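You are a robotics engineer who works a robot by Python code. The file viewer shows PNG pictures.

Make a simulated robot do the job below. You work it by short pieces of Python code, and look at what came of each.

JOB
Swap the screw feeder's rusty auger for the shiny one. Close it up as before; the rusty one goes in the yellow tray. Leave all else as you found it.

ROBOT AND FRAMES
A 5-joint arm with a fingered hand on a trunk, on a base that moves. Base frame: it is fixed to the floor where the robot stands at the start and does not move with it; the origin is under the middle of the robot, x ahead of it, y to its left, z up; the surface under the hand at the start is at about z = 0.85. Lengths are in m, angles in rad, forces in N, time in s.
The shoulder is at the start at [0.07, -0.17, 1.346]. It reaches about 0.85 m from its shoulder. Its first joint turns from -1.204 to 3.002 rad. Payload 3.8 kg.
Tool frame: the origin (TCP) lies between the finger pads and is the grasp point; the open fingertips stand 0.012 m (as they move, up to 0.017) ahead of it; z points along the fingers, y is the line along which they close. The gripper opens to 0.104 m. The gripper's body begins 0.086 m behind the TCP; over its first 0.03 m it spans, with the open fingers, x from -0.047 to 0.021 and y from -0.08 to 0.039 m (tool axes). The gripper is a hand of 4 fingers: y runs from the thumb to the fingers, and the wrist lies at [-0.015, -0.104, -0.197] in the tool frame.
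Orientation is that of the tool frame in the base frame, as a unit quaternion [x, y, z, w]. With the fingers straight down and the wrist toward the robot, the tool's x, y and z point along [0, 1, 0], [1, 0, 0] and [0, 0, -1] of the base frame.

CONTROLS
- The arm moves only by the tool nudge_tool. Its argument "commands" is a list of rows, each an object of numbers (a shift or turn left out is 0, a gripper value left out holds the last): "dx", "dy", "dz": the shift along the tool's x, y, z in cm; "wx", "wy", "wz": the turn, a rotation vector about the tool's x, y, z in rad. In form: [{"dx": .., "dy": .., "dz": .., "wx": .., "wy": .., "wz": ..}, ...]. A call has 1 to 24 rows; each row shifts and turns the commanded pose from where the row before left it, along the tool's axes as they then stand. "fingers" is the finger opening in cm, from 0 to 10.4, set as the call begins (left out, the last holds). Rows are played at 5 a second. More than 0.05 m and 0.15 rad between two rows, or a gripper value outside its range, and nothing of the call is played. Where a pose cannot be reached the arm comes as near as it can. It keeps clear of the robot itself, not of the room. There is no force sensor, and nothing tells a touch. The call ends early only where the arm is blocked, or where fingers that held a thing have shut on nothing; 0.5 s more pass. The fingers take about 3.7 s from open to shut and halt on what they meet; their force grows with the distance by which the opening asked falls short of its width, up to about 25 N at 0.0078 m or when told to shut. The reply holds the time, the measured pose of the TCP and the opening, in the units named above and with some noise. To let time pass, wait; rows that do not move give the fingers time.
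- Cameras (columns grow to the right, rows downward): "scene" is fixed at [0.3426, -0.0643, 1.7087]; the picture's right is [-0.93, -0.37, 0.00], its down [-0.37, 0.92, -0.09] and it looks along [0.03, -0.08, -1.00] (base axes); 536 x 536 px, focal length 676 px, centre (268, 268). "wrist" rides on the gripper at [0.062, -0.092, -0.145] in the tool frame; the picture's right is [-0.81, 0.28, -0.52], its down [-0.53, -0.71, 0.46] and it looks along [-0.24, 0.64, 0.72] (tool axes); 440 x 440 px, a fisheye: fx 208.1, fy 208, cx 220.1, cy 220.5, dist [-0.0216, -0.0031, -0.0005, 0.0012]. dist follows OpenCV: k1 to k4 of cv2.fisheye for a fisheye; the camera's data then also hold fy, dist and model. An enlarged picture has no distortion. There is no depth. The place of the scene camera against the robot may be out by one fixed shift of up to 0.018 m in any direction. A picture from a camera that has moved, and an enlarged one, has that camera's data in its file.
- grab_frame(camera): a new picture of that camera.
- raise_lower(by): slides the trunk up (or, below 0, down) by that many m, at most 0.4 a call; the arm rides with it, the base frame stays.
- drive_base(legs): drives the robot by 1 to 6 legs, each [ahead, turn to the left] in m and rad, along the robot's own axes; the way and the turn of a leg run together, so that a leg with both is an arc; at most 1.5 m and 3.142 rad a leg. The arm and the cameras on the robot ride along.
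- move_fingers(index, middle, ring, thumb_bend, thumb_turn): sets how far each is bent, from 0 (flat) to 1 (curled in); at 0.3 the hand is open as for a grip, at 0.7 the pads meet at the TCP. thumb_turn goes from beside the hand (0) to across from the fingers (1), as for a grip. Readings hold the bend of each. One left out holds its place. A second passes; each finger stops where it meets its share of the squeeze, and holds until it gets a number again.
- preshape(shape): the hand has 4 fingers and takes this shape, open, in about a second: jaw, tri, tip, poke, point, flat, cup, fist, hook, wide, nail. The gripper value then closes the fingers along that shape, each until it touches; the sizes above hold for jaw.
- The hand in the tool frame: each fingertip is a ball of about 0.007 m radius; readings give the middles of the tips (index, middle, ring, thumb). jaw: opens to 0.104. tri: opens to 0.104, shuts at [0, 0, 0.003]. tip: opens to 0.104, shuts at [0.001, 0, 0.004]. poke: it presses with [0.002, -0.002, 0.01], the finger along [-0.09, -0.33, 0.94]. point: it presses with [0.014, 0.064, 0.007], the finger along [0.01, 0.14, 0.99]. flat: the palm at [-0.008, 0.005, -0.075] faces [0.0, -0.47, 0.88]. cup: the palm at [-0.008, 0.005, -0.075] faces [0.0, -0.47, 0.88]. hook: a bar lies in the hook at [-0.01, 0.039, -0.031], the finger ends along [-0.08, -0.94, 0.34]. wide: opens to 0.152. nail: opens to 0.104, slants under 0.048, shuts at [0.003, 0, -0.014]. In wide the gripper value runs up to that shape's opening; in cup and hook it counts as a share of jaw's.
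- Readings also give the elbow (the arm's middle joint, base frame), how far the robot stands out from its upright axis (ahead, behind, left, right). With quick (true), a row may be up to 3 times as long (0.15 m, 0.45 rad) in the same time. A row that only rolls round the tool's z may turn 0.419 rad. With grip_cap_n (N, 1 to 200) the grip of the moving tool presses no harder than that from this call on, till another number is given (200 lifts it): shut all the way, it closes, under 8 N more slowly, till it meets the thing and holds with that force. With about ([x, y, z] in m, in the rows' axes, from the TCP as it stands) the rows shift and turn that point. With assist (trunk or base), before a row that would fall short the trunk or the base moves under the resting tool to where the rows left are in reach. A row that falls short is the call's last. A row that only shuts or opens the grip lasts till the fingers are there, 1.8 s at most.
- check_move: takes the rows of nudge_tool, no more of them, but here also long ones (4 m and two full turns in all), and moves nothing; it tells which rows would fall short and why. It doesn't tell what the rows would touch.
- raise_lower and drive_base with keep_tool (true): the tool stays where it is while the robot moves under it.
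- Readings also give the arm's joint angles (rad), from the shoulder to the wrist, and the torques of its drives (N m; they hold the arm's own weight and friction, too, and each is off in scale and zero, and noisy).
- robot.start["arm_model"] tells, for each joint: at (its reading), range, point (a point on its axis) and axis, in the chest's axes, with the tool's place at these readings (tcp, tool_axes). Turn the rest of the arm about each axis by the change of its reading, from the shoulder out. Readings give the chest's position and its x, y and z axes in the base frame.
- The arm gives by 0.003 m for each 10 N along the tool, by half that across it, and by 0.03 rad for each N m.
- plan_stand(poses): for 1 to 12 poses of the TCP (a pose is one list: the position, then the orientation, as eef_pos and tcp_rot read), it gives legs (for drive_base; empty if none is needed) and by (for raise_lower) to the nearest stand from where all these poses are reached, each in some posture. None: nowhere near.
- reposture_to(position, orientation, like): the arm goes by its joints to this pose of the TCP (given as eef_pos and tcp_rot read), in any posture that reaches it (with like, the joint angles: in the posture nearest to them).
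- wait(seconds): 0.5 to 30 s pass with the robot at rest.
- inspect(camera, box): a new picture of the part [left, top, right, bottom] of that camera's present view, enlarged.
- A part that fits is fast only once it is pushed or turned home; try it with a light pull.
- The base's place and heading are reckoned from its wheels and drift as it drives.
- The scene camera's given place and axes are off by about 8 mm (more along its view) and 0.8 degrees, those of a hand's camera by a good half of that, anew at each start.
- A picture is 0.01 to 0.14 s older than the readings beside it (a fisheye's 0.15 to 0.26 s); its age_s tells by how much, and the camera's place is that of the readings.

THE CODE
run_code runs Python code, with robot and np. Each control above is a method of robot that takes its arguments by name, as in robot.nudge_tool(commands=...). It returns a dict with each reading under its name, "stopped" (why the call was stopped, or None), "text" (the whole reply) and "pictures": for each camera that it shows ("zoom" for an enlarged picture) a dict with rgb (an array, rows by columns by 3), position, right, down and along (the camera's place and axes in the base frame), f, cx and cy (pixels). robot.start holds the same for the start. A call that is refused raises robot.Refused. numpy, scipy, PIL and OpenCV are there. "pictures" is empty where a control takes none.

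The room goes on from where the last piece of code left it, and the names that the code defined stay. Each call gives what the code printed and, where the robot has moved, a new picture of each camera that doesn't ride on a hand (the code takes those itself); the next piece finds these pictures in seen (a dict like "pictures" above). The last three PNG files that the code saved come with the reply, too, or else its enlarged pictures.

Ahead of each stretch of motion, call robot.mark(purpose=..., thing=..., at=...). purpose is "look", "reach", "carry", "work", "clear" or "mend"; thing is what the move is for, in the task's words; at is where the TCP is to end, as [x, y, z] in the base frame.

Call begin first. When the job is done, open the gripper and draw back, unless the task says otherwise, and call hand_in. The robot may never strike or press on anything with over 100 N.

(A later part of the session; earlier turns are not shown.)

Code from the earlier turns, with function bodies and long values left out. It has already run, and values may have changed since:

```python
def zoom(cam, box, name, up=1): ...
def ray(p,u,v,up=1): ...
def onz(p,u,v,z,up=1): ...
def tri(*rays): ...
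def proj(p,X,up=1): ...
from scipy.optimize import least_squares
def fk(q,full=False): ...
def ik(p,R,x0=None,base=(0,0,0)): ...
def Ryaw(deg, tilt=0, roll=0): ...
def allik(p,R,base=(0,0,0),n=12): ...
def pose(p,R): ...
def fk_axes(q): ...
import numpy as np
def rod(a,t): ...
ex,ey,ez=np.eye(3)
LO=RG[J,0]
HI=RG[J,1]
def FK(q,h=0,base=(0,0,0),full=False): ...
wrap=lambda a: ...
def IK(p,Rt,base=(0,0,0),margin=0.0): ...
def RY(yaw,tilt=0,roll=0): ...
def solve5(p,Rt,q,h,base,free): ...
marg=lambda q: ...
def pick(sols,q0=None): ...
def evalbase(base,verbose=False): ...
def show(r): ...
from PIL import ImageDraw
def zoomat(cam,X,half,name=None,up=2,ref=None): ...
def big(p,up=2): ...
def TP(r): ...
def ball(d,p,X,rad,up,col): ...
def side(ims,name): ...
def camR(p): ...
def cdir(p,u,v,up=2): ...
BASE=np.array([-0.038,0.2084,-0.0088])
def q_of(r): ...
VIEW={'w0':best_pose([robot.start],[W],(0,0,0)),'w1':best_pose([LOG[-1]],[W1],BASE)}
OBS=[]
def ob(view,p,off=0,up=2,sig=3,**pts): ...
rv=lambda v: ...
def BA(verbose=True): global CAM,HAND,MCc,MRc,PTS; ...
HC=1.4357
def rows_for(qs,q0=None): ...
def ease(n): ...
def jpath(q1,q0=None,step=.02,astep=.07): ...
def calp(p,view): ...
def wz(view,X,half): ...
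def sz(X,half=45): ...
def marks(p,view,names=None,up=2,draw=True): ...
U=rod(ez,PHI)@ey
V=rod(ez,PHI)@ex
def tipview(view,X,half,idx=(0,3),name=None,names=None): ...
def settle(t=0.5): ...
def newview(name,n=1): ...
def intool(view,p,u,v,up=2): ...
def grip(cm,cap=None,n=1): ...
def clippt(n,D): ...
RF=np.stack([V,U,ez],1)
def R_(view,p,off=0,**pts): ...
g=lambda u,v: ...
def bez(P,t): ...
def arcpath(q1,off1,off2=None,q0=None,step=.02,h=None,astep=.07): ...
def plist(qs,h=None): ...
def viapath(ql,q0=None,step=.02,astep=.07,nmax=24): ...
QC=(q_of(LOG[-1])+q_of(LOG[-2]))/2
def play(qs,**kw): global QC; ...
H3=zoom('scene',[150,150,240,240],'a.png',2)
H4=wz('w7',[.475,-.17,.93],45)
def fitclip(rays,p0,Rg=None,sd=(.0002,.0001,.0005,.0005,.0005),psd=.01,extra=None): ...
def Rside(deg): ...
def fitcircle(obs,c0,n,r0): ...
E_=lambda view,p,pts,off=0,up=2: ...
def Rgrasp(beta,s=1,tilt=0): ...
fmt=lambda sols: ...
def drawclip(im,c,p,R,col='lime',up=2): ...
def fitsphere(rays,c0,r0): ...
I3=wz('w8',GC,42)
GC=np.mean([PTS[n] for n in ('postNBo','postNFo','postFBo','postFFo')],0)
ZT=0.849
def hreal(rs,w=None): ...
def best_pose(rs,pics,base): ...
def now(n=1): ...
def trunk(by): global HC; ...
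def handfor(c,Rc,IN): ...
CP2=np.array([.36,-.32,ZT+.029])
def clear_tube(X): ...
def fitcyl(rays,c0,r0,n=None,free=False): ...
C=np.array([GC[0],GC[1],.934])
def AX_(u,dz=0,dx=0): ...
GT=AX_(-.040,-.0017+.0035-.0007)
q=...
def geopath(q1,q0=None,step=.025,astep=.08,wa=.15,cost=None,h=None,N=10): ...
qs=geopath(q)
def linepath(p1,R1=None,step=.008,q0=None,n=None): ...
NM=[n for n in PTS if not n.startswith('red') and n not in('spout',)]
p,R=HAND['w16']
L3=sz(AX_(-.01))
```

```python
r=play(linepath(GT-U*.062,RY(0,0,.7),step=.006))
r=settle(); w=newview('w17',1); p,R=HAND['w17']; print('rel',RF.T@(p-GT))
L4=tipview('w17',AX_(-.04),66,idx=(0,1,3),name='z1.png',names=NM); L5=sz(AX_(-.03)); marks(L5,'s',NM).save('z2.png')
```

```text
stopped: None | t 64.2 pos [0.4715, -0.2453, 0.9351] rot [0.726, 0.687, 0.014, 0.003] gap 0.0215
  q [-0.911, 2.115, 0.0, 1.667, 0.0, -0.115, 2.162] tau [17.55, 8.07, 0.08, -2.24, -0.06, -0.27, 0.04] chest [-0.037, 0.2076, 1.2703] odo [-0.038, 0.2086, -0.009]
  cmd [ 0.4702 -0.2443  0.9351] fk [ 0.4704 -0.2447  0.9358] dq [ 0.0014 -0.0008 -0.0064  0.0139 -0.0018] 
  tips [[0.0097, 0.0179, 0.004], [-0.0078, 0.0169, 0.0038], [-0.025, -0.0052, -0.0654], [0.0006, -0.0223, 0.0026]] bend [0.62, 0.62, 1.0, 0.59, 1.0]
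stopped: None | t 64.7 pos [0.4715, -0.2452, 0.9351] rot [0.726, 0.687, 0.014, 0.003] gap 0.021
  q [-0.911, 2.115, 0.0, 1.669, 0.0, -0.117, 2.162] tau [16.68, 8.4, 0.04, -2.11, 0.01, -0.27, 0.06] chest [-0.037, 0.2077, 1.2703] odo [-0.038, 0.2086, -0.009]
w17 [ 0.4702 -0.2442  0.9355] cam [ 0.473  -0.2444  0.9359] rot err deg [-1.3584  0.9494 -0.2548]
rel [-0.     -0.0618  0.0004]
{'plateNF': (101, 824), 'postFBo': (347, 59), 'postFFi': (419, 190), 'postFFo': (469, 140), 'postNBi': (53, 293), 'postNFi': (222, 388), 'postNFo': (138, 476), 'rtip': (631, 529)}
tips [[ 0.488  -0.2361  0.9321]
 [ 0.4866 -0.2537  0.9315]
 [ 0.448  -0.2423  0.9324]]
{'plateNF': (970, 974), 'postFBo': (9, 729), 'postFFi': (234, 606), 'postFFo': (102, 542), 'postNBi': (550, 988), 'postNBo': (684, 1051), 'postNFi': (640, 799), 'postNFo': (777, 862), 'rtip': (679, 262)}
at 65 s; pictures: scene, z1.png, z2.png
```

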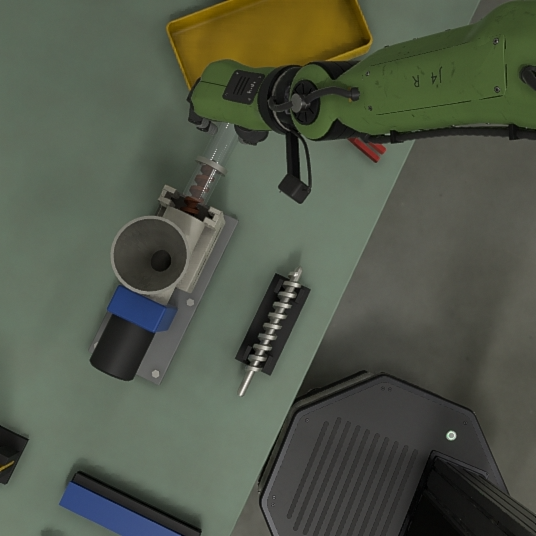

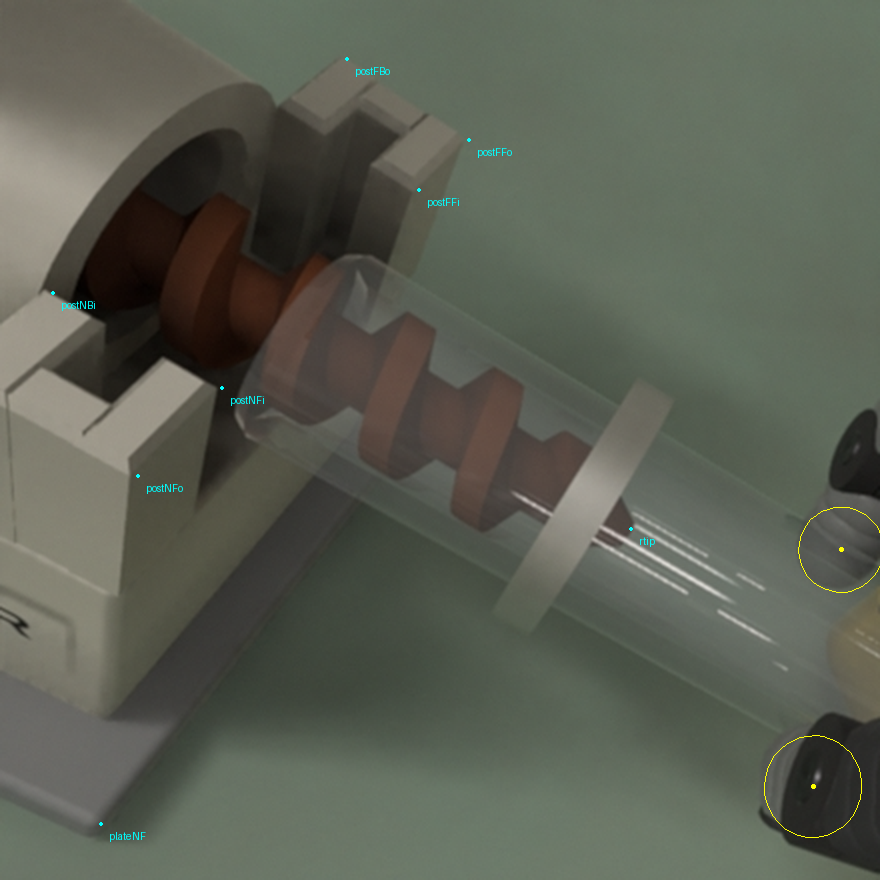

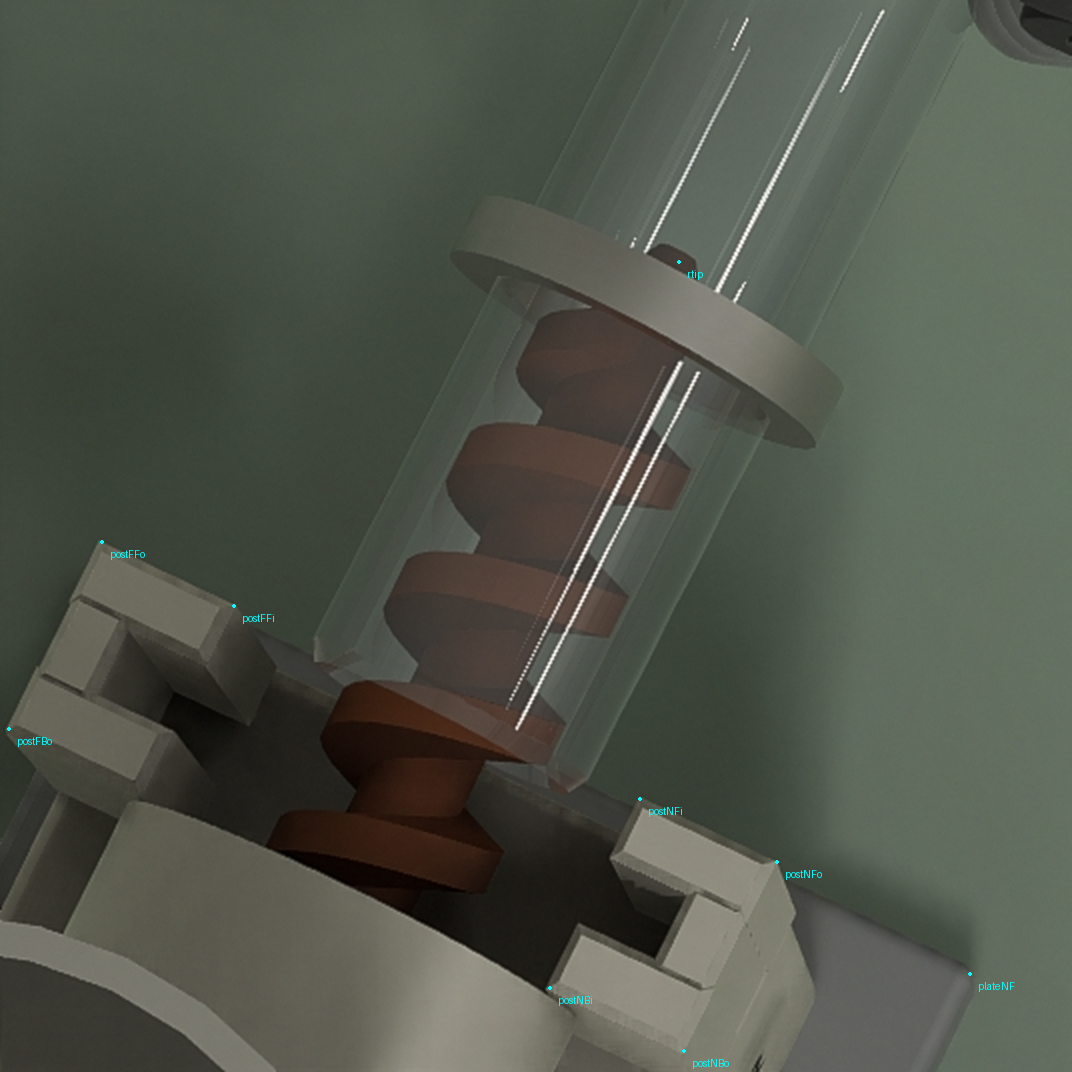

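```python
r=play(linepath(GT-U*.123,RY(0,0,.5),step=.008))
r=settle(); w=newview('w18',1); p,R=HAND['w18']; print('rel',RF.T@(p-GT))
M1=wz('w18',AX_(-.105),50); big(M1).save('z1.png'); M2=sz(AX_(-.095)); marks(M2,'s',NM).save('z2.png')
M3=wz('w18',AX_(-.025),42); marks(M3,'w18',NM).save('z3.png')
```

```text
stopped: None | t 66.7 pos [0.4669, -0.3057, 0.9353] rot [0.727, 0.686, 0.003, -0.002] gap 0.0227
  q [-0.939, 2.063, 0.0, 1.468, 0.0, 0.075, 2.107] tau [16.53, 8.51, -0.13, -2.5, 0.0, -0.26, 0.06] chest [-0.037, 0.2078, 1.2703] odo [-0.038, 0.2086, -0.009]
  cmd [ 0.4665 -0.3052  0.9351] fk [ 0.4665 -0.305   0.9353] dq [ 0.0026 -0.0025  0.0038 -0.0045 -0.0051] 
  tips [[0.0077, 0.0172, 0.0033], [-0.0087, 0.0168, 0.0043], [-0.0255, -0.0037, -0.0657], [-0.0006, -0.0217, 0.0018]] bend [0.62, 0.63, 1.0, 0.58, 1.0]
stopped: None | t 67.2 pos [0.4693, -0.3051, 0.9357] rot [0.728, 0.686, 0.002, -0.003] gap 0.0227
  q [-0.939, 2.065, 0.0, 1.468, 0.0, 0.075, 2.108] tau [16.32, 9.03, 0.14, -2.63, -0.05, -0.22, 0.07] chest [-0.037, 0.2078, 1.2703] odo [-0.038, 0.2086, -0.009]
w18 [ 0.467  -0.3047  0.9355] cam [ 0.47   -0.3043  0.9351] rot err deg [ 0.0243  0.3559 -0.1419]
rel [ 0.0005 -0.1224  0.0004]
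{'rtip': (381, 845), 'tray1': (216, 208)}
{'postFBo': (504, 179), 'postFFi': (566, 309), 'postFFo': (641, 271), 'postNBi': (63, 348), 'postNFi': (263, 462), 'postNFo': (130, 531), 'rtip': (802, 671)}
at 67 s; pictures: scene, z1.png, z2.png, z3.png
```

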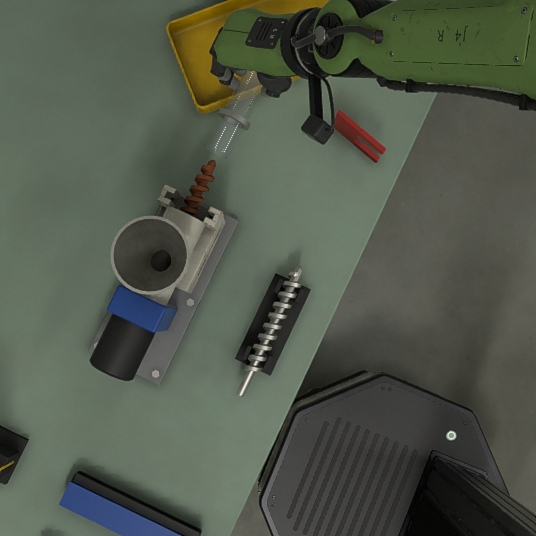

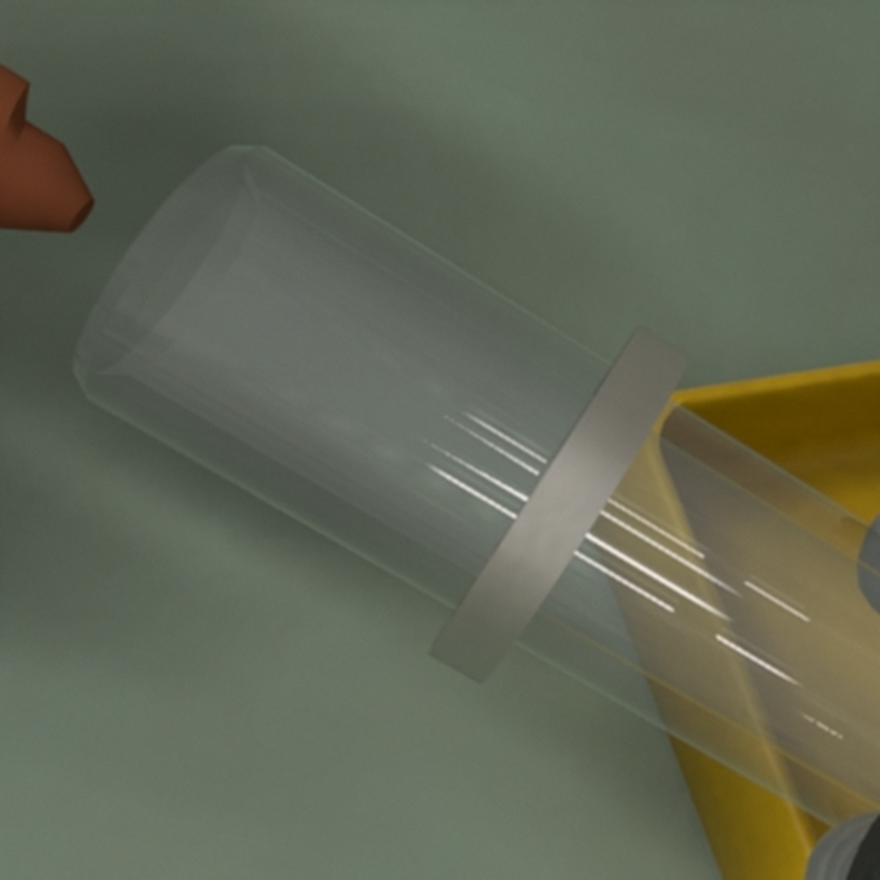

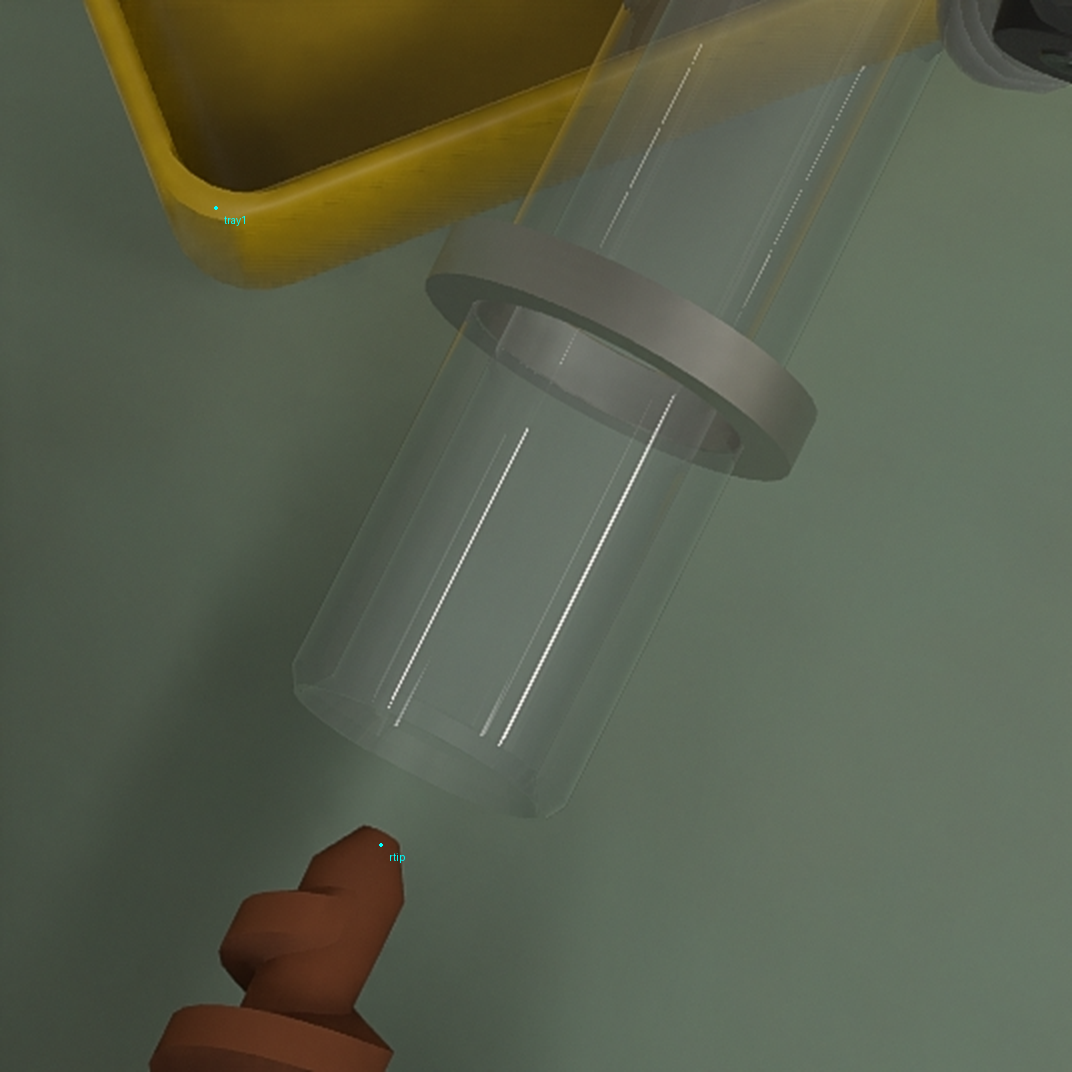

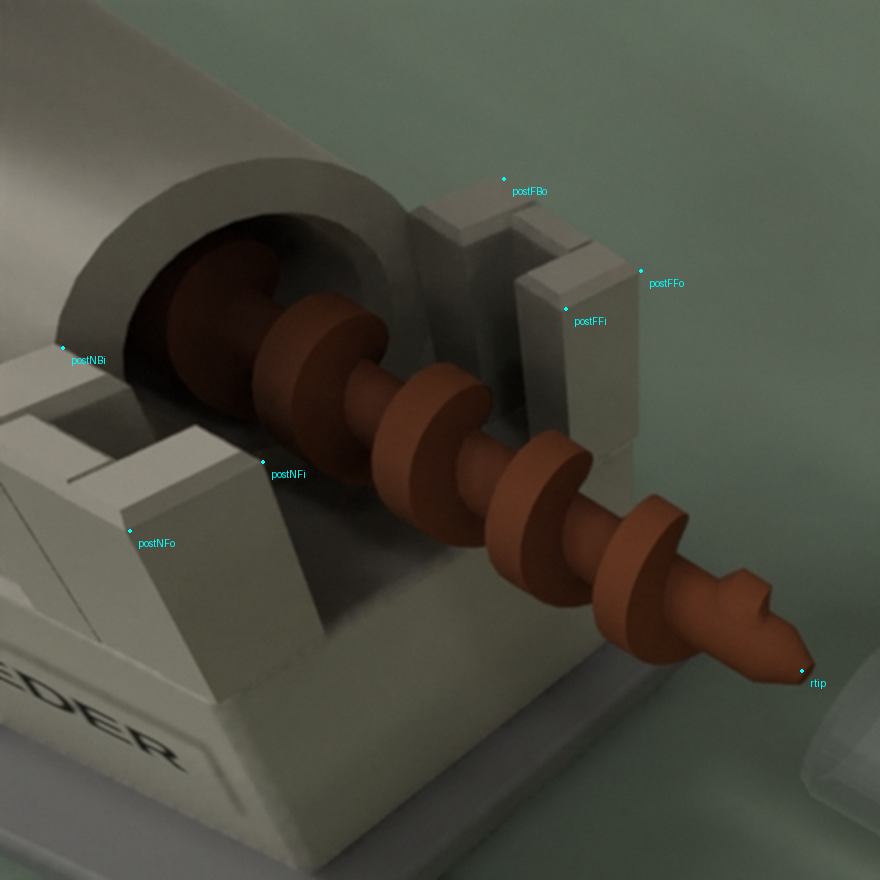

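```python
def tubecurves(c,Rt):
    """c: axis point at the flange's front face; Rt columns: side, axis (to the rear), up"""
    t=np.linspace(0,2*np.pi,73); ring=lambda u,r:c+np.stack([r*np.cos(t),0*t+u,r*np.sin(t)],1)@Rt.T
    sp=lambda d:c+np.stack([.011*np.cos(t),-.0747+.011*np.sin(t),0*t-d],1)@Rt.T
    return dict(ff=ring(0,.0205),fr=ring(.006,.0205),end=ring(.046,.0138),cap=ring(-.0912,.015),sb=sp(.036),st=sp(.0114))
def drawtube(p,view,c,Rt,up=2):
    im=big(p,up); d=ImageDraw.Draw(im); cc=calp(p,view)
    for k,P in tubecurves(c,Rt).items(): d.line([tuple(a) for a in proj(cc,P,up)],fill='lime')
    a=Rt[:,1]; v=cc['position']-c; v-=a*(v@a); L=np.linalg.norm(v); v/=L; s_=np.cross(a,v); k=.015/L
    for sg in (1,-1):
        o=c+.015*(k*v+sg*np.sqrt(1-k*k)*s_); d.line([tuple(x) for x in proj(cc,np.array([o-a*.09,o+a*.043]),up)],fill='lime')
    return im
def fitaxis(edges,rings,c0,R0_,pts=()):
    """edges: (rays, radius); rings: (rays,u,radius); pts: (ray,u)"""
    def f(x):
        c=c0+x[:3]; a=R0_@np.array([x[3],1,x[4]]); a/=np.linalg.norm(a); out=[]
        for rs,rad in edges:
            for o,d in rs: m=np.cross(a,d); out.append(abs((c-o)@m)/np.linalg.norm(m)-rad)
        t=np.linspace(0,2*np.pi,1441); b1=np.cross(a,ez);b1/=np.linalg.norm(b1);b2=np.cross(b1,a)
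        for rs,u,rad in rings:
            P=c+a*u+rad*(np.outer(np.cos(t),b1)+np.outer(np.sin(t),b2))
            for o,d in rs:
                i=np.argmin(np.linalg.norm(np.cross(P-o,d),axis=1)); m=np.cross(-np.sin(t[i])*b1+np.cos(t[i])*b2,d); out.append((P[i]-o)@m/np.linalg.norm(m))
        for (o,d),u in pts: out+=list(np.cross(c+a*u-o,d))
        return np.r_[np.array(out)/.0003,x[:3]/.01,x[3:]/.2]
    r=least_squares(f,np.zeros(5),x_scale=.001,diff_step=None,loss='soft_l1',f_scale=2); x=r.x; s_=np.sqrt(np.diag(np.linalg.inv(r.jac.T@r.jac)))
    c=c0+x[:3]; a=R0_@np.array([x[3],1,x[4]]); a/=np.linalg.norm(a); Rn=rv(np.cross(R0_[:,1],a))@R0_
    print('c rel',RF.T@(c-C),'+-',s_[:3],'yaw(+V) %.2f pitch(rear up) %.2f'%(np.degrees(np.arctan2(a@V,a@U)),np.degrees(np.arcsin(a[2]))),'+-',np.degrees(s_[3:]).round(2),'\n res',(r.fun[:-5]*.3).round(1))
    return c,Rn
ob('w18',M3,postFBo=(502,177),postFFi=(565,309),postFFo=(640,271),postNBi=(58,344),postNFi=(261,461),postNFo=(128,531))
def reloc(view):
    """adjust only this view's hand pose to the known points"""
    p0,R0_=VIEW[view]; O=[o for o in OBS if o[0]==view]
    def f(x):
        p=p0+x[:3];R=rv(x[3:])@R0_; c=p+R@MCc; Rc=R@MRc; r=[]
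        for _,n,d,s_ in O:
            D=Rc.T@(PTS[n]-c); L=np.linalg.norm(D); r.append((D/L-d)/np.hypot(s_,.00015/L))
        return np.concatenate(r+[x[:3]/.0008,x[3:]/.0015])
    x=least_squares(f,np.zeros(6),x_scale=.001).x; p=p0+x[:3];R=rv(x[3:])@R0_; HAND[view]=(p,R); CAM[view]=(p+R@MCc,R@MRc); print('reloc mm',x*1e3)
reloc('w18')
tc,tR=fitaxis([(E_('w18',M1,[(265,148),(610,358),(92,401),(453,607),(680,404),(860,512),(520,645),(830,821)])+E_('s',M2,[(293,664),(470,305),(514,222),(622,4),(566,800),(742,448),(789,360),(940,55)]),.015)],
 [(E_('w18',M1,[(638,328),(560,437),(515,518),(430,652)])+E_('s',M2,[(427,284),(520,287),(640,345),(740,412),(789,474)]),.006,.0205),(E_('w18',M1,[(690,359),(620,480),(575,553),(482,682)])+E_('s',M2,[(460,221),(514,225),(640,275),(785,369),(817,412)]),0,.0205)],AX_(-.118),RF)
p,R=HAND['w18']; TIN=(R.T@(tc-p),R.T@tR); print('in hand',TIN[0])
M4=wz('w18',tc-U*.07-ez*.03,40)
side([drawtube(M1,'w18',tc,tR),drawtube(M4,'w18',tc,tR)],'z1.png')
BORE=fitcircle(E_('w18',M3,[(124,350),(150,285),(200,235),(290,213),(360,245),(389,300)])+E_('w17',L4,[(225,128),(160,160),(100,240),(253,165)]),AX_(.011),U,.016)
HF=fitcircle(E_('s',H3,[(211,673),(330,710),(430,752),(550,817),(632,864)])+E_('w7',H4,[(1380,100),(1330,123),(1275,180),(1235,243),(1420,140)],1072)+E_('w8',I3,[(360,197),(405,305),(470,418),(530,500)])+E_('w18',M3,[(57,335),(100,245),(180,180),(280,157),(380,185)]),C+U*.012,U,.024)
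print('rusty tip',[RF.T@(x-C) for x in tri(ray(calp(M3,'w18'),806,673,2),ray(calp(M2,'s'),382,836,2))[:1]])
```

```text
reloc mm [ 0.1025 -0.1142 -0.1321 -0.1488 -0.0433 -0.0174]
c rel [ 0.0001 -0.1178 -0.0017] +- [0.0001 0.0001 0.0003] yaw(+V) 0.44 pitch(rear up) -0.85 +- [0.2 0.4] 
 res [-0.5  0.   0.1  0.  -0.2  0.2 -0.  -0.1 -0.   0.1 -0.1 -0.1 -0.4 -0.2  0.1  0.1  0.  -0.2  0.3 -0.1  0.6 -0.5 -0.2 -0.   0.4  0.   0.1  0.   0.1
  0.  -0.2 -0.2 -0.2  0.1]
in hand [ 0.0447 -0.0003  0.0033]
circle [ 0.4771 -0.1311  0.9345  0.0168] rel [ 0.      0.0114 -0.0109] res mm [ 0.1  0.2 -0.1  0.1  0.5 -0.1 -0.2 -0.4 -0.  -0.6]
circle [ 0.477  -0.1317  0.9345  0.0239] rel [ 0.      0.0109 -0.011 ] res mm [ 0.2 -0.1  0.3 -0.   0.1  0.1  0.2  0.3  0.2  0.5 -0.1 -0.3 -0.1  0.4 -0.1 -0.2 -0.4 -0.2 -0. ]
rusty tip [array([ 0.0003, -0.0617, -0.0026])]
at 67 s; pictures: z1.png
```

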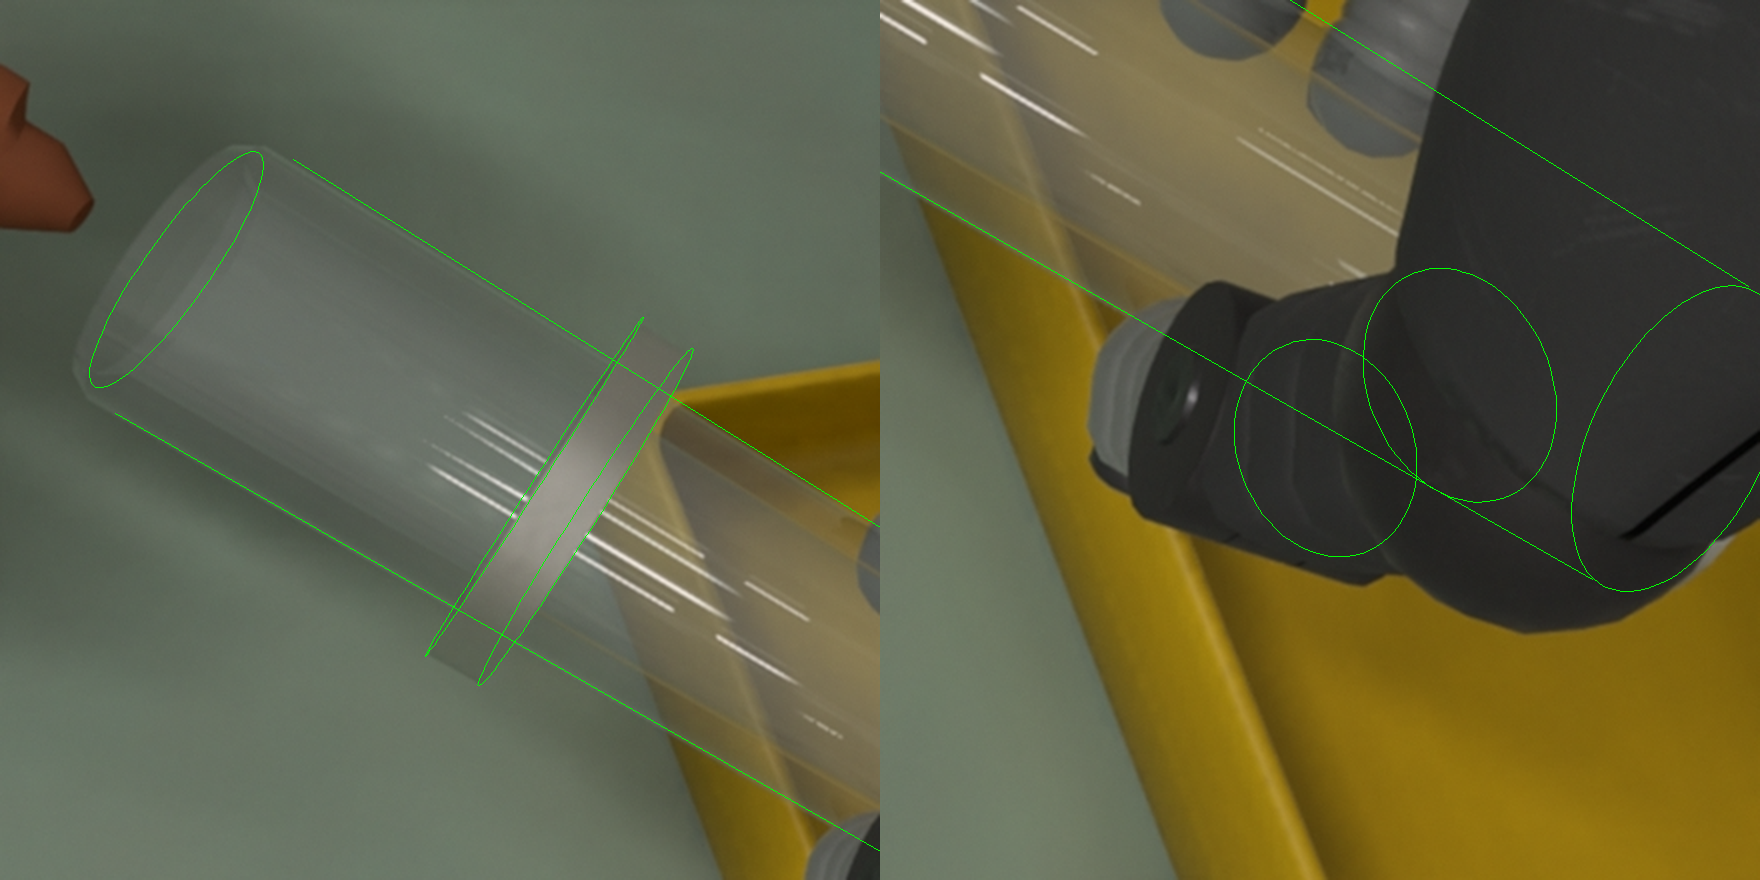

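```python
C[2]=.9345; ZT=.8497
RP=RF@rod(ex,np.radians(-11.1)); TP_=np.array([.391,-.172,ZT+.0233])
pt,Rt=handfor(TP_,RP,TIN); q,h=pick(IK(pt,Rt,BASE),QC); print(pt,q,h)
up=h+.018-HC
qv,ang,e=solve5(np.array([.428,-.275,.935+up-.018]),RY(0,0,-4),(QC+q)/2,HC+up,BASE,RY(0,0,-4)[:,0]); print(up,ang,e)
qs=geopath(q,step=.012,astep=.04,h=HC+up)
ok=True
for a in qs:
    p,R=FK(a,HC+up,BASE); c=p+R@TIN[0]; cur=tubecurves(c,R@TIN[1]); P=np.vstack(list(cur.values()))
    D_=(P-C)@RF; da=np.min(np.hypot(np.maximum(0,np.hypot(D_[:,0],D_[:,2]+.003)-.0115),np.maximum(0,-.062-D_[:,1])))
    n_=np.array([-.689,.725,0]); dt=np.min(np.hypot(np.maximum(0,(P-PTS['tray1'])@n_-.003),np.maximum(0,P[:,2]-.885)))
    print(p,'auger',round(da,3),'tray',round(dt,3),'low',P[:,2].min().round(3)); ok&=da>.007 and dt>.012 and P[:,2].min()>.86
print(ok)
if ok:
    robot.mark(purpose='carry',thing='clear outlet tube, laid on the bench',at=list(map(float,pt)))
    r=trunk(up); r=play(qs)
    r=trunk(pt[2]-now()[0][2]); r=settle(); w=newview('w19',1); p,R=HAND['w19']; print(p-pt)
    c=p+R@TIN[0]; N1=wz('w19',c-U*.015,75); drawtube(N1,'w19',c,R@TIN[1]).save('z1.png')
    N2=sz(c); drawtube(N2,'s',c,R@TIN[1]).save('z2.png')
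```

```text
[ 0.3892 -0.2154  0.8839] [-1.0079  2.0375  1.9775 -0.5893  1.9731] 1.2750696799460766
0.02269243550164557 -12.112356999529485 3.694481748306444e-08
[ 0.4634 -0.3008  0.9541] auger 0.006 tray 0.031 low 0.916
[ 0.4586 -0.2942  0.9488] auger 0.0 tray 0.026 low 0.911
[ 0.4524 -0.2859  0.9424] auger 0.0 tray 0.021 low 0.905
[ 0.445  -0.2764  0.9355] auger 0.0 tray 0.018 low 0.898
[ 0.4365 -0.266   0.9285] auger 0.01 tray 0.025 low 0.892
[ 0.4273 -0.2553  0.9219] auger 0.014 tray 0.037 low 0.886
[ 0.4179 -0.2448  0.916 ] auger 0.026 tray 0.051 low 0.88
[ 0.4087 -0.2351  0.911 ] auger 0.037 tray 0.062 low 0.876
[ 0.4004 -0.2267  0.9069] auger 0.047 tray 0.072 low 0.872
[ 0.3937 -0.2199  0.9039] auger 0.055 tray 0.081 low 0.87
[ 0.3892 -0.2154  0.9019] auger 0.061 tray 0.087 low 0.868
False
at 67 s; pictures: none, as the robot has not moved
```

```python
qv,hv=pick(IK([.432,-.289,.93],RY(0,-2,-3),BASE),QC)
qs=viapath([qv,q],step=.012,astep=.04)
def tubecheck(qs,h):
    ok=True
    for a in qs:
        p,R=FK(a,h,BASE); c=p+R@TIN[0]; cur=tubecurves(c,R@TIN[1]); P=np.vstack(list(cur.values()))
        D_=(P-C)@RF; da=np.min(np.hypot(np.maximum(0,np.hypot(D_[:,0],D_[:,2]+.003)-.0115),np.maximum(0,-.062-D_[:,1])))
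        n_=np.array([-.689,.725,0]); dt=np.min(np.hypot(np.maximum(0,(P-PTS['tray1'])@n_-.003),np.maximum(0,P[:,2]-.885)))
        dc=np.linalg.norm(p+R@[0,-.025,0]-(CP2+[0,0,.029]))-.01
        print(p,'auger',round(da,3),'tray',round(dt,3),'clip',round(dc,3),'low',P[:,2].min().round(3)); ok&=da>.007 and dt>.012 and P[:,2].min()>.86 and dc>.02
    return ok
ok=tubecheck(qs,HC+up); print(ok)
if ok:
    QVT=qv
    robot.mark(purpose='carry',thing='clear outlet tube, laid on the bench',at=list(map(float,pt)))
    r=trunk(up); r=play(qs)
    r=trunk(pt[2]-now()[0][2]); r=settle(); w=newview('w19',1); p,R=HAND['w19']; print(p-pt)
    c=p+R@TIN[0]; N1=wz('w19',c-U*.015,75); drawtube(N1,'w19',c,R@TIN[1]).save('z1.png')
    N2=sz(c); drawtube(N2,'s',c,R@TIN[1]).save('z2.png')
```

```text
[ 0.4618 -0.3044  0.9533] auger 0.01 tray 0.03 clip 0.081 low 0.915
[ 0.4549 -0.3027  0.947 ] auger 0.009 tray 0.024 clip 0.073 low 0.909
[ 0.4467 -0.2996  0.9397] auger 0.006 tray 0.018 clip 0.063 low 0.902
[ 0.4381 -0.2944  0.932 ] auger 0.005 tray 0.012 clip 0.054 low 0.895
[ 0.4299 -0.2867  0.9248] auger 0.015 tray 0.014 clip 0.049 low 0.888
[ 0.4226 -0.2765  0.9187] auger 0.026 tray 0.025 clip 0.05 low 0.882
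[ 0.4159 -0.2648  0.9137] auger 0.03 tray 0.038 clip 0.055 low 0.878
[ 0.4095 -0.2524  0.9097] auger 0.036 tray 0.05 clip 0.063 low 0.874
[ 0.4034 -0.2405  0.9066] auger 0.044 tray 0.061 clip 0.073 low 0.872
[ 0.3976 -0.2298  0.9044] auger 0.051 tray 0.071 clip 0.082 low 0.87
[ 0.3927 -0.2213  0.9028] auger 0.057 tray 0.08 clip 0.09 low 0.869
[ 0.3892 -0.2154  0.9019] auger 0.061 tray 0.087 clip 0.096 low 0.868
False
at 67 s; pictures: none, as the robot has not moved
```

```python
up=.028
qv,hv=pick(IK([.431,-.297,.93],RY(0,-3,-3),BASE),QC)
qs=viapath([qv,q],step=.012,astep=.04)
ok=tubecheck(qs,HC+up); print(ok)
if ok:
    QVT=qv
    robot.mark(purpose='carry',thing='clear outlet tube, laid on the bench',at=list(map(float,pt)))
    r=trunk(up); r=play(qs)
    r=trunk(pt[2]-now()[0][2]); r=settle(); w=newview('w19',1); p,R=HAND['w19']; print(p-pt)
    c=p+R@TIN[0]; N1=wz('w19',c-U*.015,75); drawtube(N1,'w19',c,R@TIN[1]).save('z1.png')
    N2=sz(c); drawtube(N2,'s',c,R@TIN[1]).save('z2.png')
```

```text
[ 0.4616 -0.3058  0.9592] auger 0.011 tray 0.036 clip 0.084 low 0.921
[ 0.4547 -0.3059  0.9537] auger 0.012 tray 0.031 clip 0.075 low 0.916
[ 0.4466 -0.3049  0.9472] auger 0.011 tray 0.025 clip 0.065 low 0.91
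[ 0.4382 -0.302   0.9401] auger 0.01 tray 0.019 clip 0.055 low 0.903
[ 0.4303 -0.2963  0.9333] auger 0.012 tray 0.015 clip 0.048 low 0.896
[ 0.4235 -0.2878  0.9273] auger 0.021 tray 0.018 clip 0.045 low 0.891
[ 0.4175 -0.2772  0.9224] auger 0.029 tray 0.028 clip 0.047 low 0.886
[ 0.4121 -0.2652  0.9183] auger 0.032 tray 0.04 clip 0.053 low 0.883
[ 0.4068 -0.2528  0.915 ] auger 0.036 tray 0.052 clip 0.062 low 0.88
[ 0.4016 -0.2408  0.9122] auger 0.043 tray 0.064 clip 0.072 low 0.877
[ 0.3967 -0.2301  0.91  ] auger 0.049 tray 0.074 clip 0.082 low 0.876
[ 0.3924 -0.2214  0.9083] auger 0.055 tray 0.082 clip 0.09 low 0.874
[ 0.3892 -0.2154  0.9072] auger 0.059 tray 0.088 clip 0.096 low 0.873
True
stopped: None | t 68.2 pos [0.4684, -0.3064, 0.9628] rot [0.727, 0.687, 0.003, -0.003] gap 0.0227
  q [-0.937, 2.061, 0.0, 1.468, 0.0, 0.075, 2.105] tau [17.2, 9.37, 0.06, -2.79, -0.03, -0.13, 0.09] chest [-0.0359, 0.2078, 1.2978] odo [-0.038, 0.2086, -0.009]
  cmd [ 0.4665 -0.3052  0.9631] now [ 0.4666 -0.3054  0.963 ] dq [ 0.0046 -0.0045  0.0038 -0.0045 -0.0071] h 1.2984 [-0.751, 0.189]
stopped: None | t 71.2 pos [0.391, -0.2165, 0.9084] rot [0.723, 0.686, -0.063, 0.058] gap 0.0227
  q [-1.007, 2.037, 0.0, 1.977, 0.0, -0.59, 1.972] tau [13.49, 7.07, -0.2, -0.84, -0.04, -0.2, 0.1] chest [-0.036, 0.2078, 1.299] odo [-0.038, 0.2087, -0.009]
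  cmd [ 0.3892 -0.2154  0.9072] fk [ 0.3896 -0.2159  0.9076] dq [ 0.0009 -0.0005 -0.0005 -0.0007 -0.0011] 
  tips [[0.0077, 0.0172, 0.0033], [-0.0087, 0.0168, 0.0043], [-0.0255, -0.0037, -0.0657], [-0.0006, -0.0217, 0.0018]] bend [0.62, 0.63, 1.0, 0.58, 1.0]
stopped: None | t 72.2 pos [0.3909, -0.2154, 0.8839] rot [0.722, 0.687, -0.062, 0.06] gap 0.0227
  q [-1.004, 2.033, 0.0, 1.979, 0.0, -0.592, 1.97] tau [13.88, 6.22, 0.09, -0.44, -0.03, -0.28, 0.02] chest [-0.0376, 0.2081, 1.2743] odo [-0.038, 0.2086, -0.009]
  cmd [ 0.3892 -0.2154  0.8828] now [ 0.3896 -0.2159  0.884 ] dq [ 0.0039 -0.0045  0.0015 -0.0027 -0.0031] h 1.274 [-0.726, 0.214]
stopped: None | t 72.7 pos [0.3884, -0.2173, 0.8828] rot [0.722, 0.687, -0.061, 0.06] gap 0.0227
  q [-1.002, 2.028, 0.0, 1.979, 0.0, -0.59, 1.965] tau [14.18, 6.92, -0.12, -0.44, -0.02, -0.29, 0.09] chest [-0.0374, 0.2078, 1.2743] odo [-0.038, 0.2086, -0.009]
w19 [ 0.3891 -0.2161  0.8836] cam [ 0.3908 -0.216   0.8839] rot err deg [-0.1564 -9.8419 -0.4809]
[-0.0001 -0.0007 -0.0003]
at 73 s; pictures: scene, z1.png, z2.png
```

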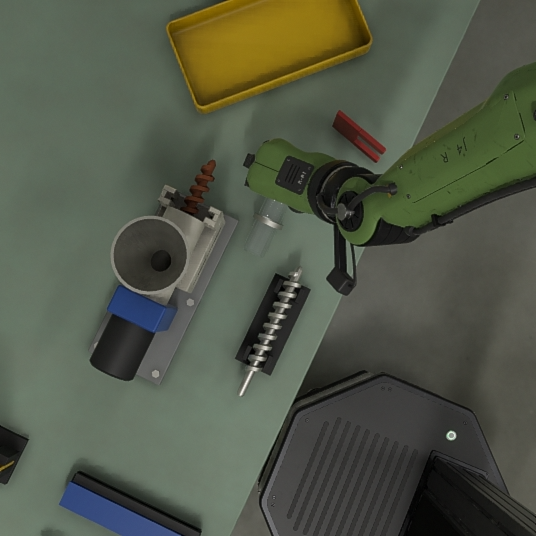

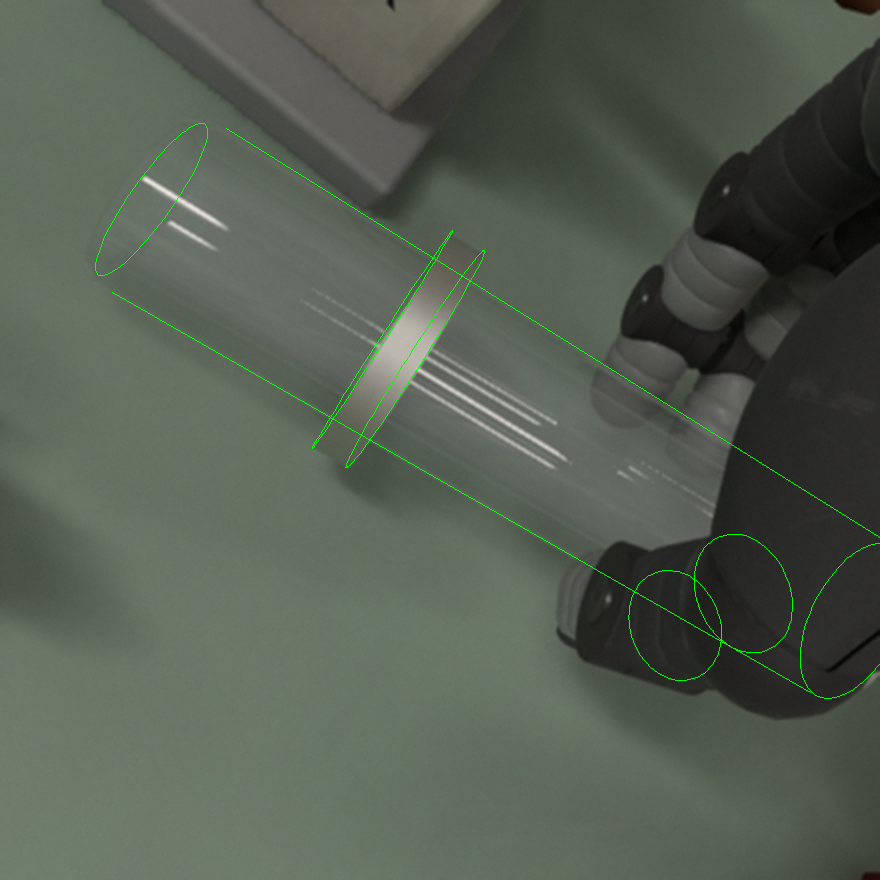

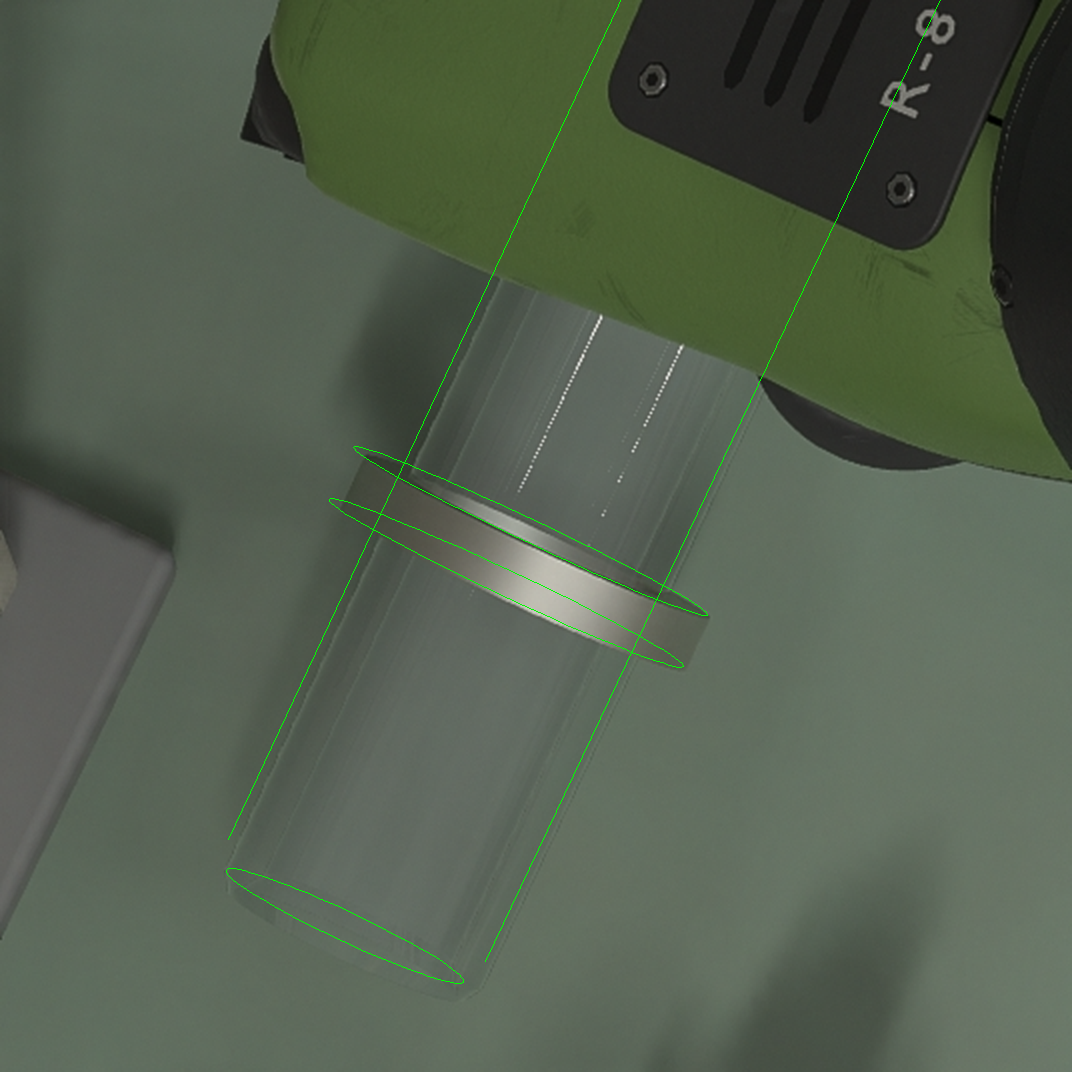

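```python
QTP,HTP=QC.copy(),HC
robot.mark(purpose='clear',thing='clear outlet tube',at=[0.389,-0.216,0.95])
r=grip(4.6); r=settle(1.0); w=newview('w20',1)
TPK=(c,R@TIN[1])
N3=wz('w20',c-U*.03,75); drawtube(N3,'w20',*TPK).save('z1.png')
```

```text
stopped: None | t 74.2 pos [0.3885, -0.2173, 0.8828] rot [0.722, 0.687, -0.061, 0.06] gap 0.0454
  q [-1.002, 2.028, 0.0, 1.979, 0.0, -0.59, 1.965] tau [13.83, 6.53, -0.03, -0.62, -0.04, -0.27, 0.07] chest [-0.0375, 0.2077, 1.2743] odo [-0.038, 0.2086, -0.009]
  tips [[0.0088, 0.0296, 0.0043], [-0.0088, 0.03, 0.0041], [-0.0245, -0.0069, -0.0559], [0.0001, -0.0306, 0.0032]] bend [0.52, 0.52, 0.95, 0.52, 1.0]
stopped: None | t 75.2 pos [0.3884, -0.2173, 0.8828] rot [0.722, 0.687, -0.061, 0.06] gap 0.0458
  q [-1.002, 2.028, 0.0, 1.979, 0.0, -0.59, 1.965] tau [13.72, 6.46, 0.09, -0.42, -0.01, -0.24, 0.07] chest [-0.0375, 0.2077, 1.2743] odo [-0.038, 0.2086, -0.009]
w20 [ 0.3891 -0.2161  0.8836] cam [ 0.3908 -0.2161  0.8839] rot err deg [-0.1564 -9.8419 -0.4809]
at 75 s; pictures: scene, z1.png
```

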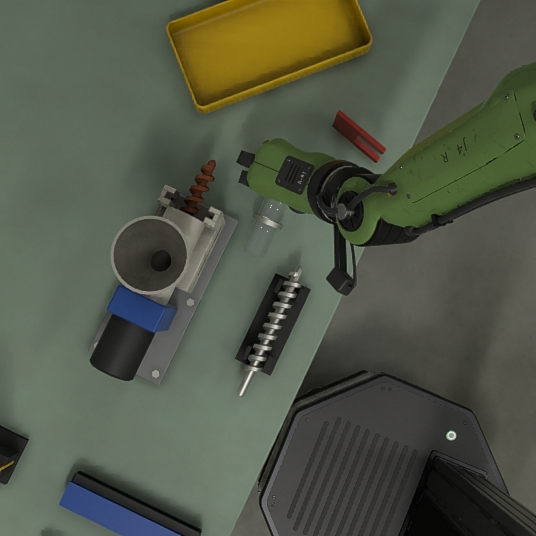

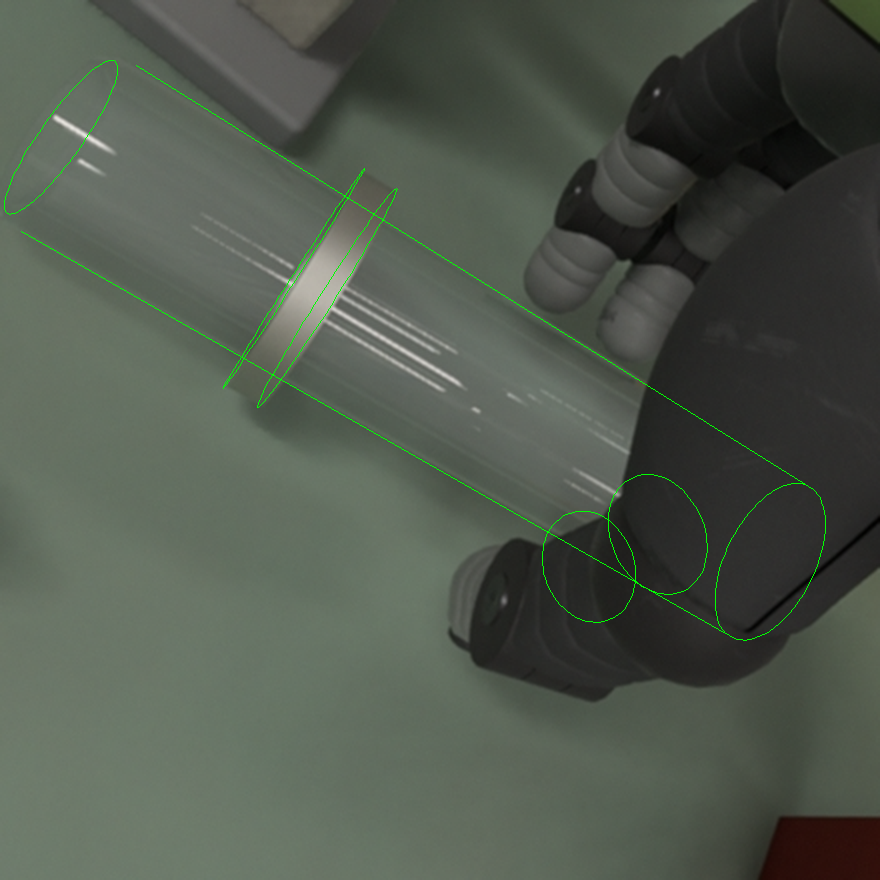

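```python
cH=calp(H3,'s')
print('near crests',[(RF.T@(onz(cH,u,v,.934,2)-C)).round(4) for u,v in ((765,368),(703,492),(641,620))])
print('far crests',[(RF.T@(onz(cH,u,v,.930,2)-C)).round(4) for u,v in ((538,333),(476,461),(414,589))])
GA=AX_(-.0305,-.0025+.0035-.0005)
q,h=pick(IK(GA,RY(0,0,1.0),BASE),QC); print(q,h)
up=.058
qs=geopath(q,step=.016,astep=.05,h=HC+up)
ok=True
for a in qs:
    p,R=FK(a,HC+up,BASE); m=[]
    for t in ([.009,.03,.004],[-.009,.03,.004],[0,-.03,.003],[.009,.039,-.009]):
        d=RF.T@(p+R@t-C); m.append(np.hypot(d[0],d[2]+.002)-.0115-.008)
    print(p,np.round(m,3)); ok&=min(m)>.008
if ok:
    r=trunk(up)
    robot.mark(purpose='reach',thing='rusty auger',at=list(map(float,GA)))
    r=play(qs,fingers=4.0)
    r=trunk(GA[2]-now()[0][2]); r=settle(); w=newview('w21',1); p,R=HAND['w21']; print('rel',RF.T@(p-GA))
    O1=tipview('w21',AX_(-.02),55,idx=(0,1,3),name='z1.png',names=NM)
```

```text
near crests [array([-0.0107, -0.0395, -0.0005]), array([-0.0106, -0.0259, -0.0005]), array([-0.0106, -0.012 , -0.0005])]
far crests [array([ 0.0114, -0.0337, -0.0045]), array([ 0.0113, -0.0197, -0.0045]), array([ 0.0113, -0.0057, -0.0045])]
[-0.94    2.294   1.8343 -0.2861  2.3457] 1.2682993718737086
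[ 0.3973 -0.2114  0.9457] [0.026 0.026 0.086 0.022]
[ 0.41   -0.2051  0.9536] [0.017 0.018 0.075 0.018]
[ 0.4252 -0.1976  0.9634] [0.012 0.014 0.063 0.021]
[ 0.441  -0.1898  0.9741] [0.018 0.019 0.054 0.032]
[ 0.4555 -0.1825  0.9845] [0.03  0.03  0.049 0.045]
[ 0.4672 -0.1767  0.9932] [0.042 0.042 0.049 0.057]
[ 0.4745 -0.173   0.9987] [0.05  0.049 0.05  0.065]
stopped: None | t 76.5 pos [0.3906, -0.2159, 0.9416] rot [0.722, 0.687, -0.063, 0.06] gap 0.0458
  q [-1.004, 2.033, 0.0, 1.981, 0.0, -0.592, 1.969] tau [13.03, 7.12, -0.12, -0.62, -0.01, -0.2, 0.07] chest [-0.0379, 0.2077, 1.3309] odo [-0.038, 0.2086, -0.009]
  cmd [ 0.3892 -0.2154  0.9408] now [ 0.3891 -0.215   0.9411] dq [ 0.0039 -0.0045  0.0035 -0.0027 -0.0041] h 1.332 [-0.784, 0.156]
stopped: None | t 78.5 pos [0.4765, -0.1745, 0.9991] rot [0.728, 0.686, 0.007, -0.007] gap 0.0397
  q [-0.937, 2.29, 0.0, 1.827, 0.0, -0.276, 2.344] tau [18.77, 5.92, -0.15, -1.66, 0.0, -0.34, 0.02] chest [-0.0381, 0.2076, 1.3309] odo [-0.038, 0.2086, -0.009]
  cmd [ 0.4745 -0.173   0.9987] fk [ 0.4757 -0.1747  0.9999] dq [ 0.003  -0.004  -0.0073  0.0101 -0.0017] 
  tips [[0.0093, 0.0273, 0.0037], [-0.0085, 0.0261, 0.0038], [-0.0245, -0.0069, -0.0559], [0.0005, -0.0273, 0.003]] bend [0.54, 0.55, 0.95, 0.54, 1.0]
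stopped: None | t 79.9 pos [0.4782, -0.1745, 0.9363] rot [0.728, 0.686, 0.007, -0.006] gap 0.0397
  q [-0.937, 2.293, 0.0, 1.827, 0.0, -0.278, 2.346] tau [17.41, 5.57, -0.02, -1.84, 0.0, -0.34, 0.02] chest [-0.037, 0.2092, 1.2688] odo [-0.038, 0.2086, -0.009]
  cmd [ 0.4745 -0.173   0.9347] now [ 0.4765 -0.1745  0.9368] dq [ 0.003  -0.001  -0.0073  0.0081  0.0003] h 1.268 [-0.72, 0.22]
stopped: None | t 80.4 pos [0.4777, -0.1747, 0.9359] rot [0.728, 0.686, 0.007, -0.006] gap 0.0397
  q [-0.939, 2.293, 0.0, 1.827, 0.0, -0.278, 2.346] tau [17.88, 6.19, 0.06, -1.71, -0.03, -0.29, 0.06] chest [-0.037, 0.209, 1.2688] odo [-0.038, 0.2086, -0.009]
w21 [ 0.4758 -0.1745  0.9364] cam [ 0.4784 -0.1728  0.937 ] rot err deg [-0.022   1.0767  0.0376]
rel [ 0.0014 -0.0015  0.0014]
{'postFBo': (380, 16), 'postFFi': (483, 188), 'postFFo': (518, 106), 'postNBi': (167, 401), 'postNBo': (97, 529), 'postNFi': (348, 501), 'postNFo': (293, 634), 'rtip': (723, 588)}
tips [[ 0.5037 -0.1668  0.9329]
 [ 0.5014 -0.1845  0.9324]
 [ 0.4486 -0.1723  0.9334]]
at 80 s; pictures: scene, z1.png
```

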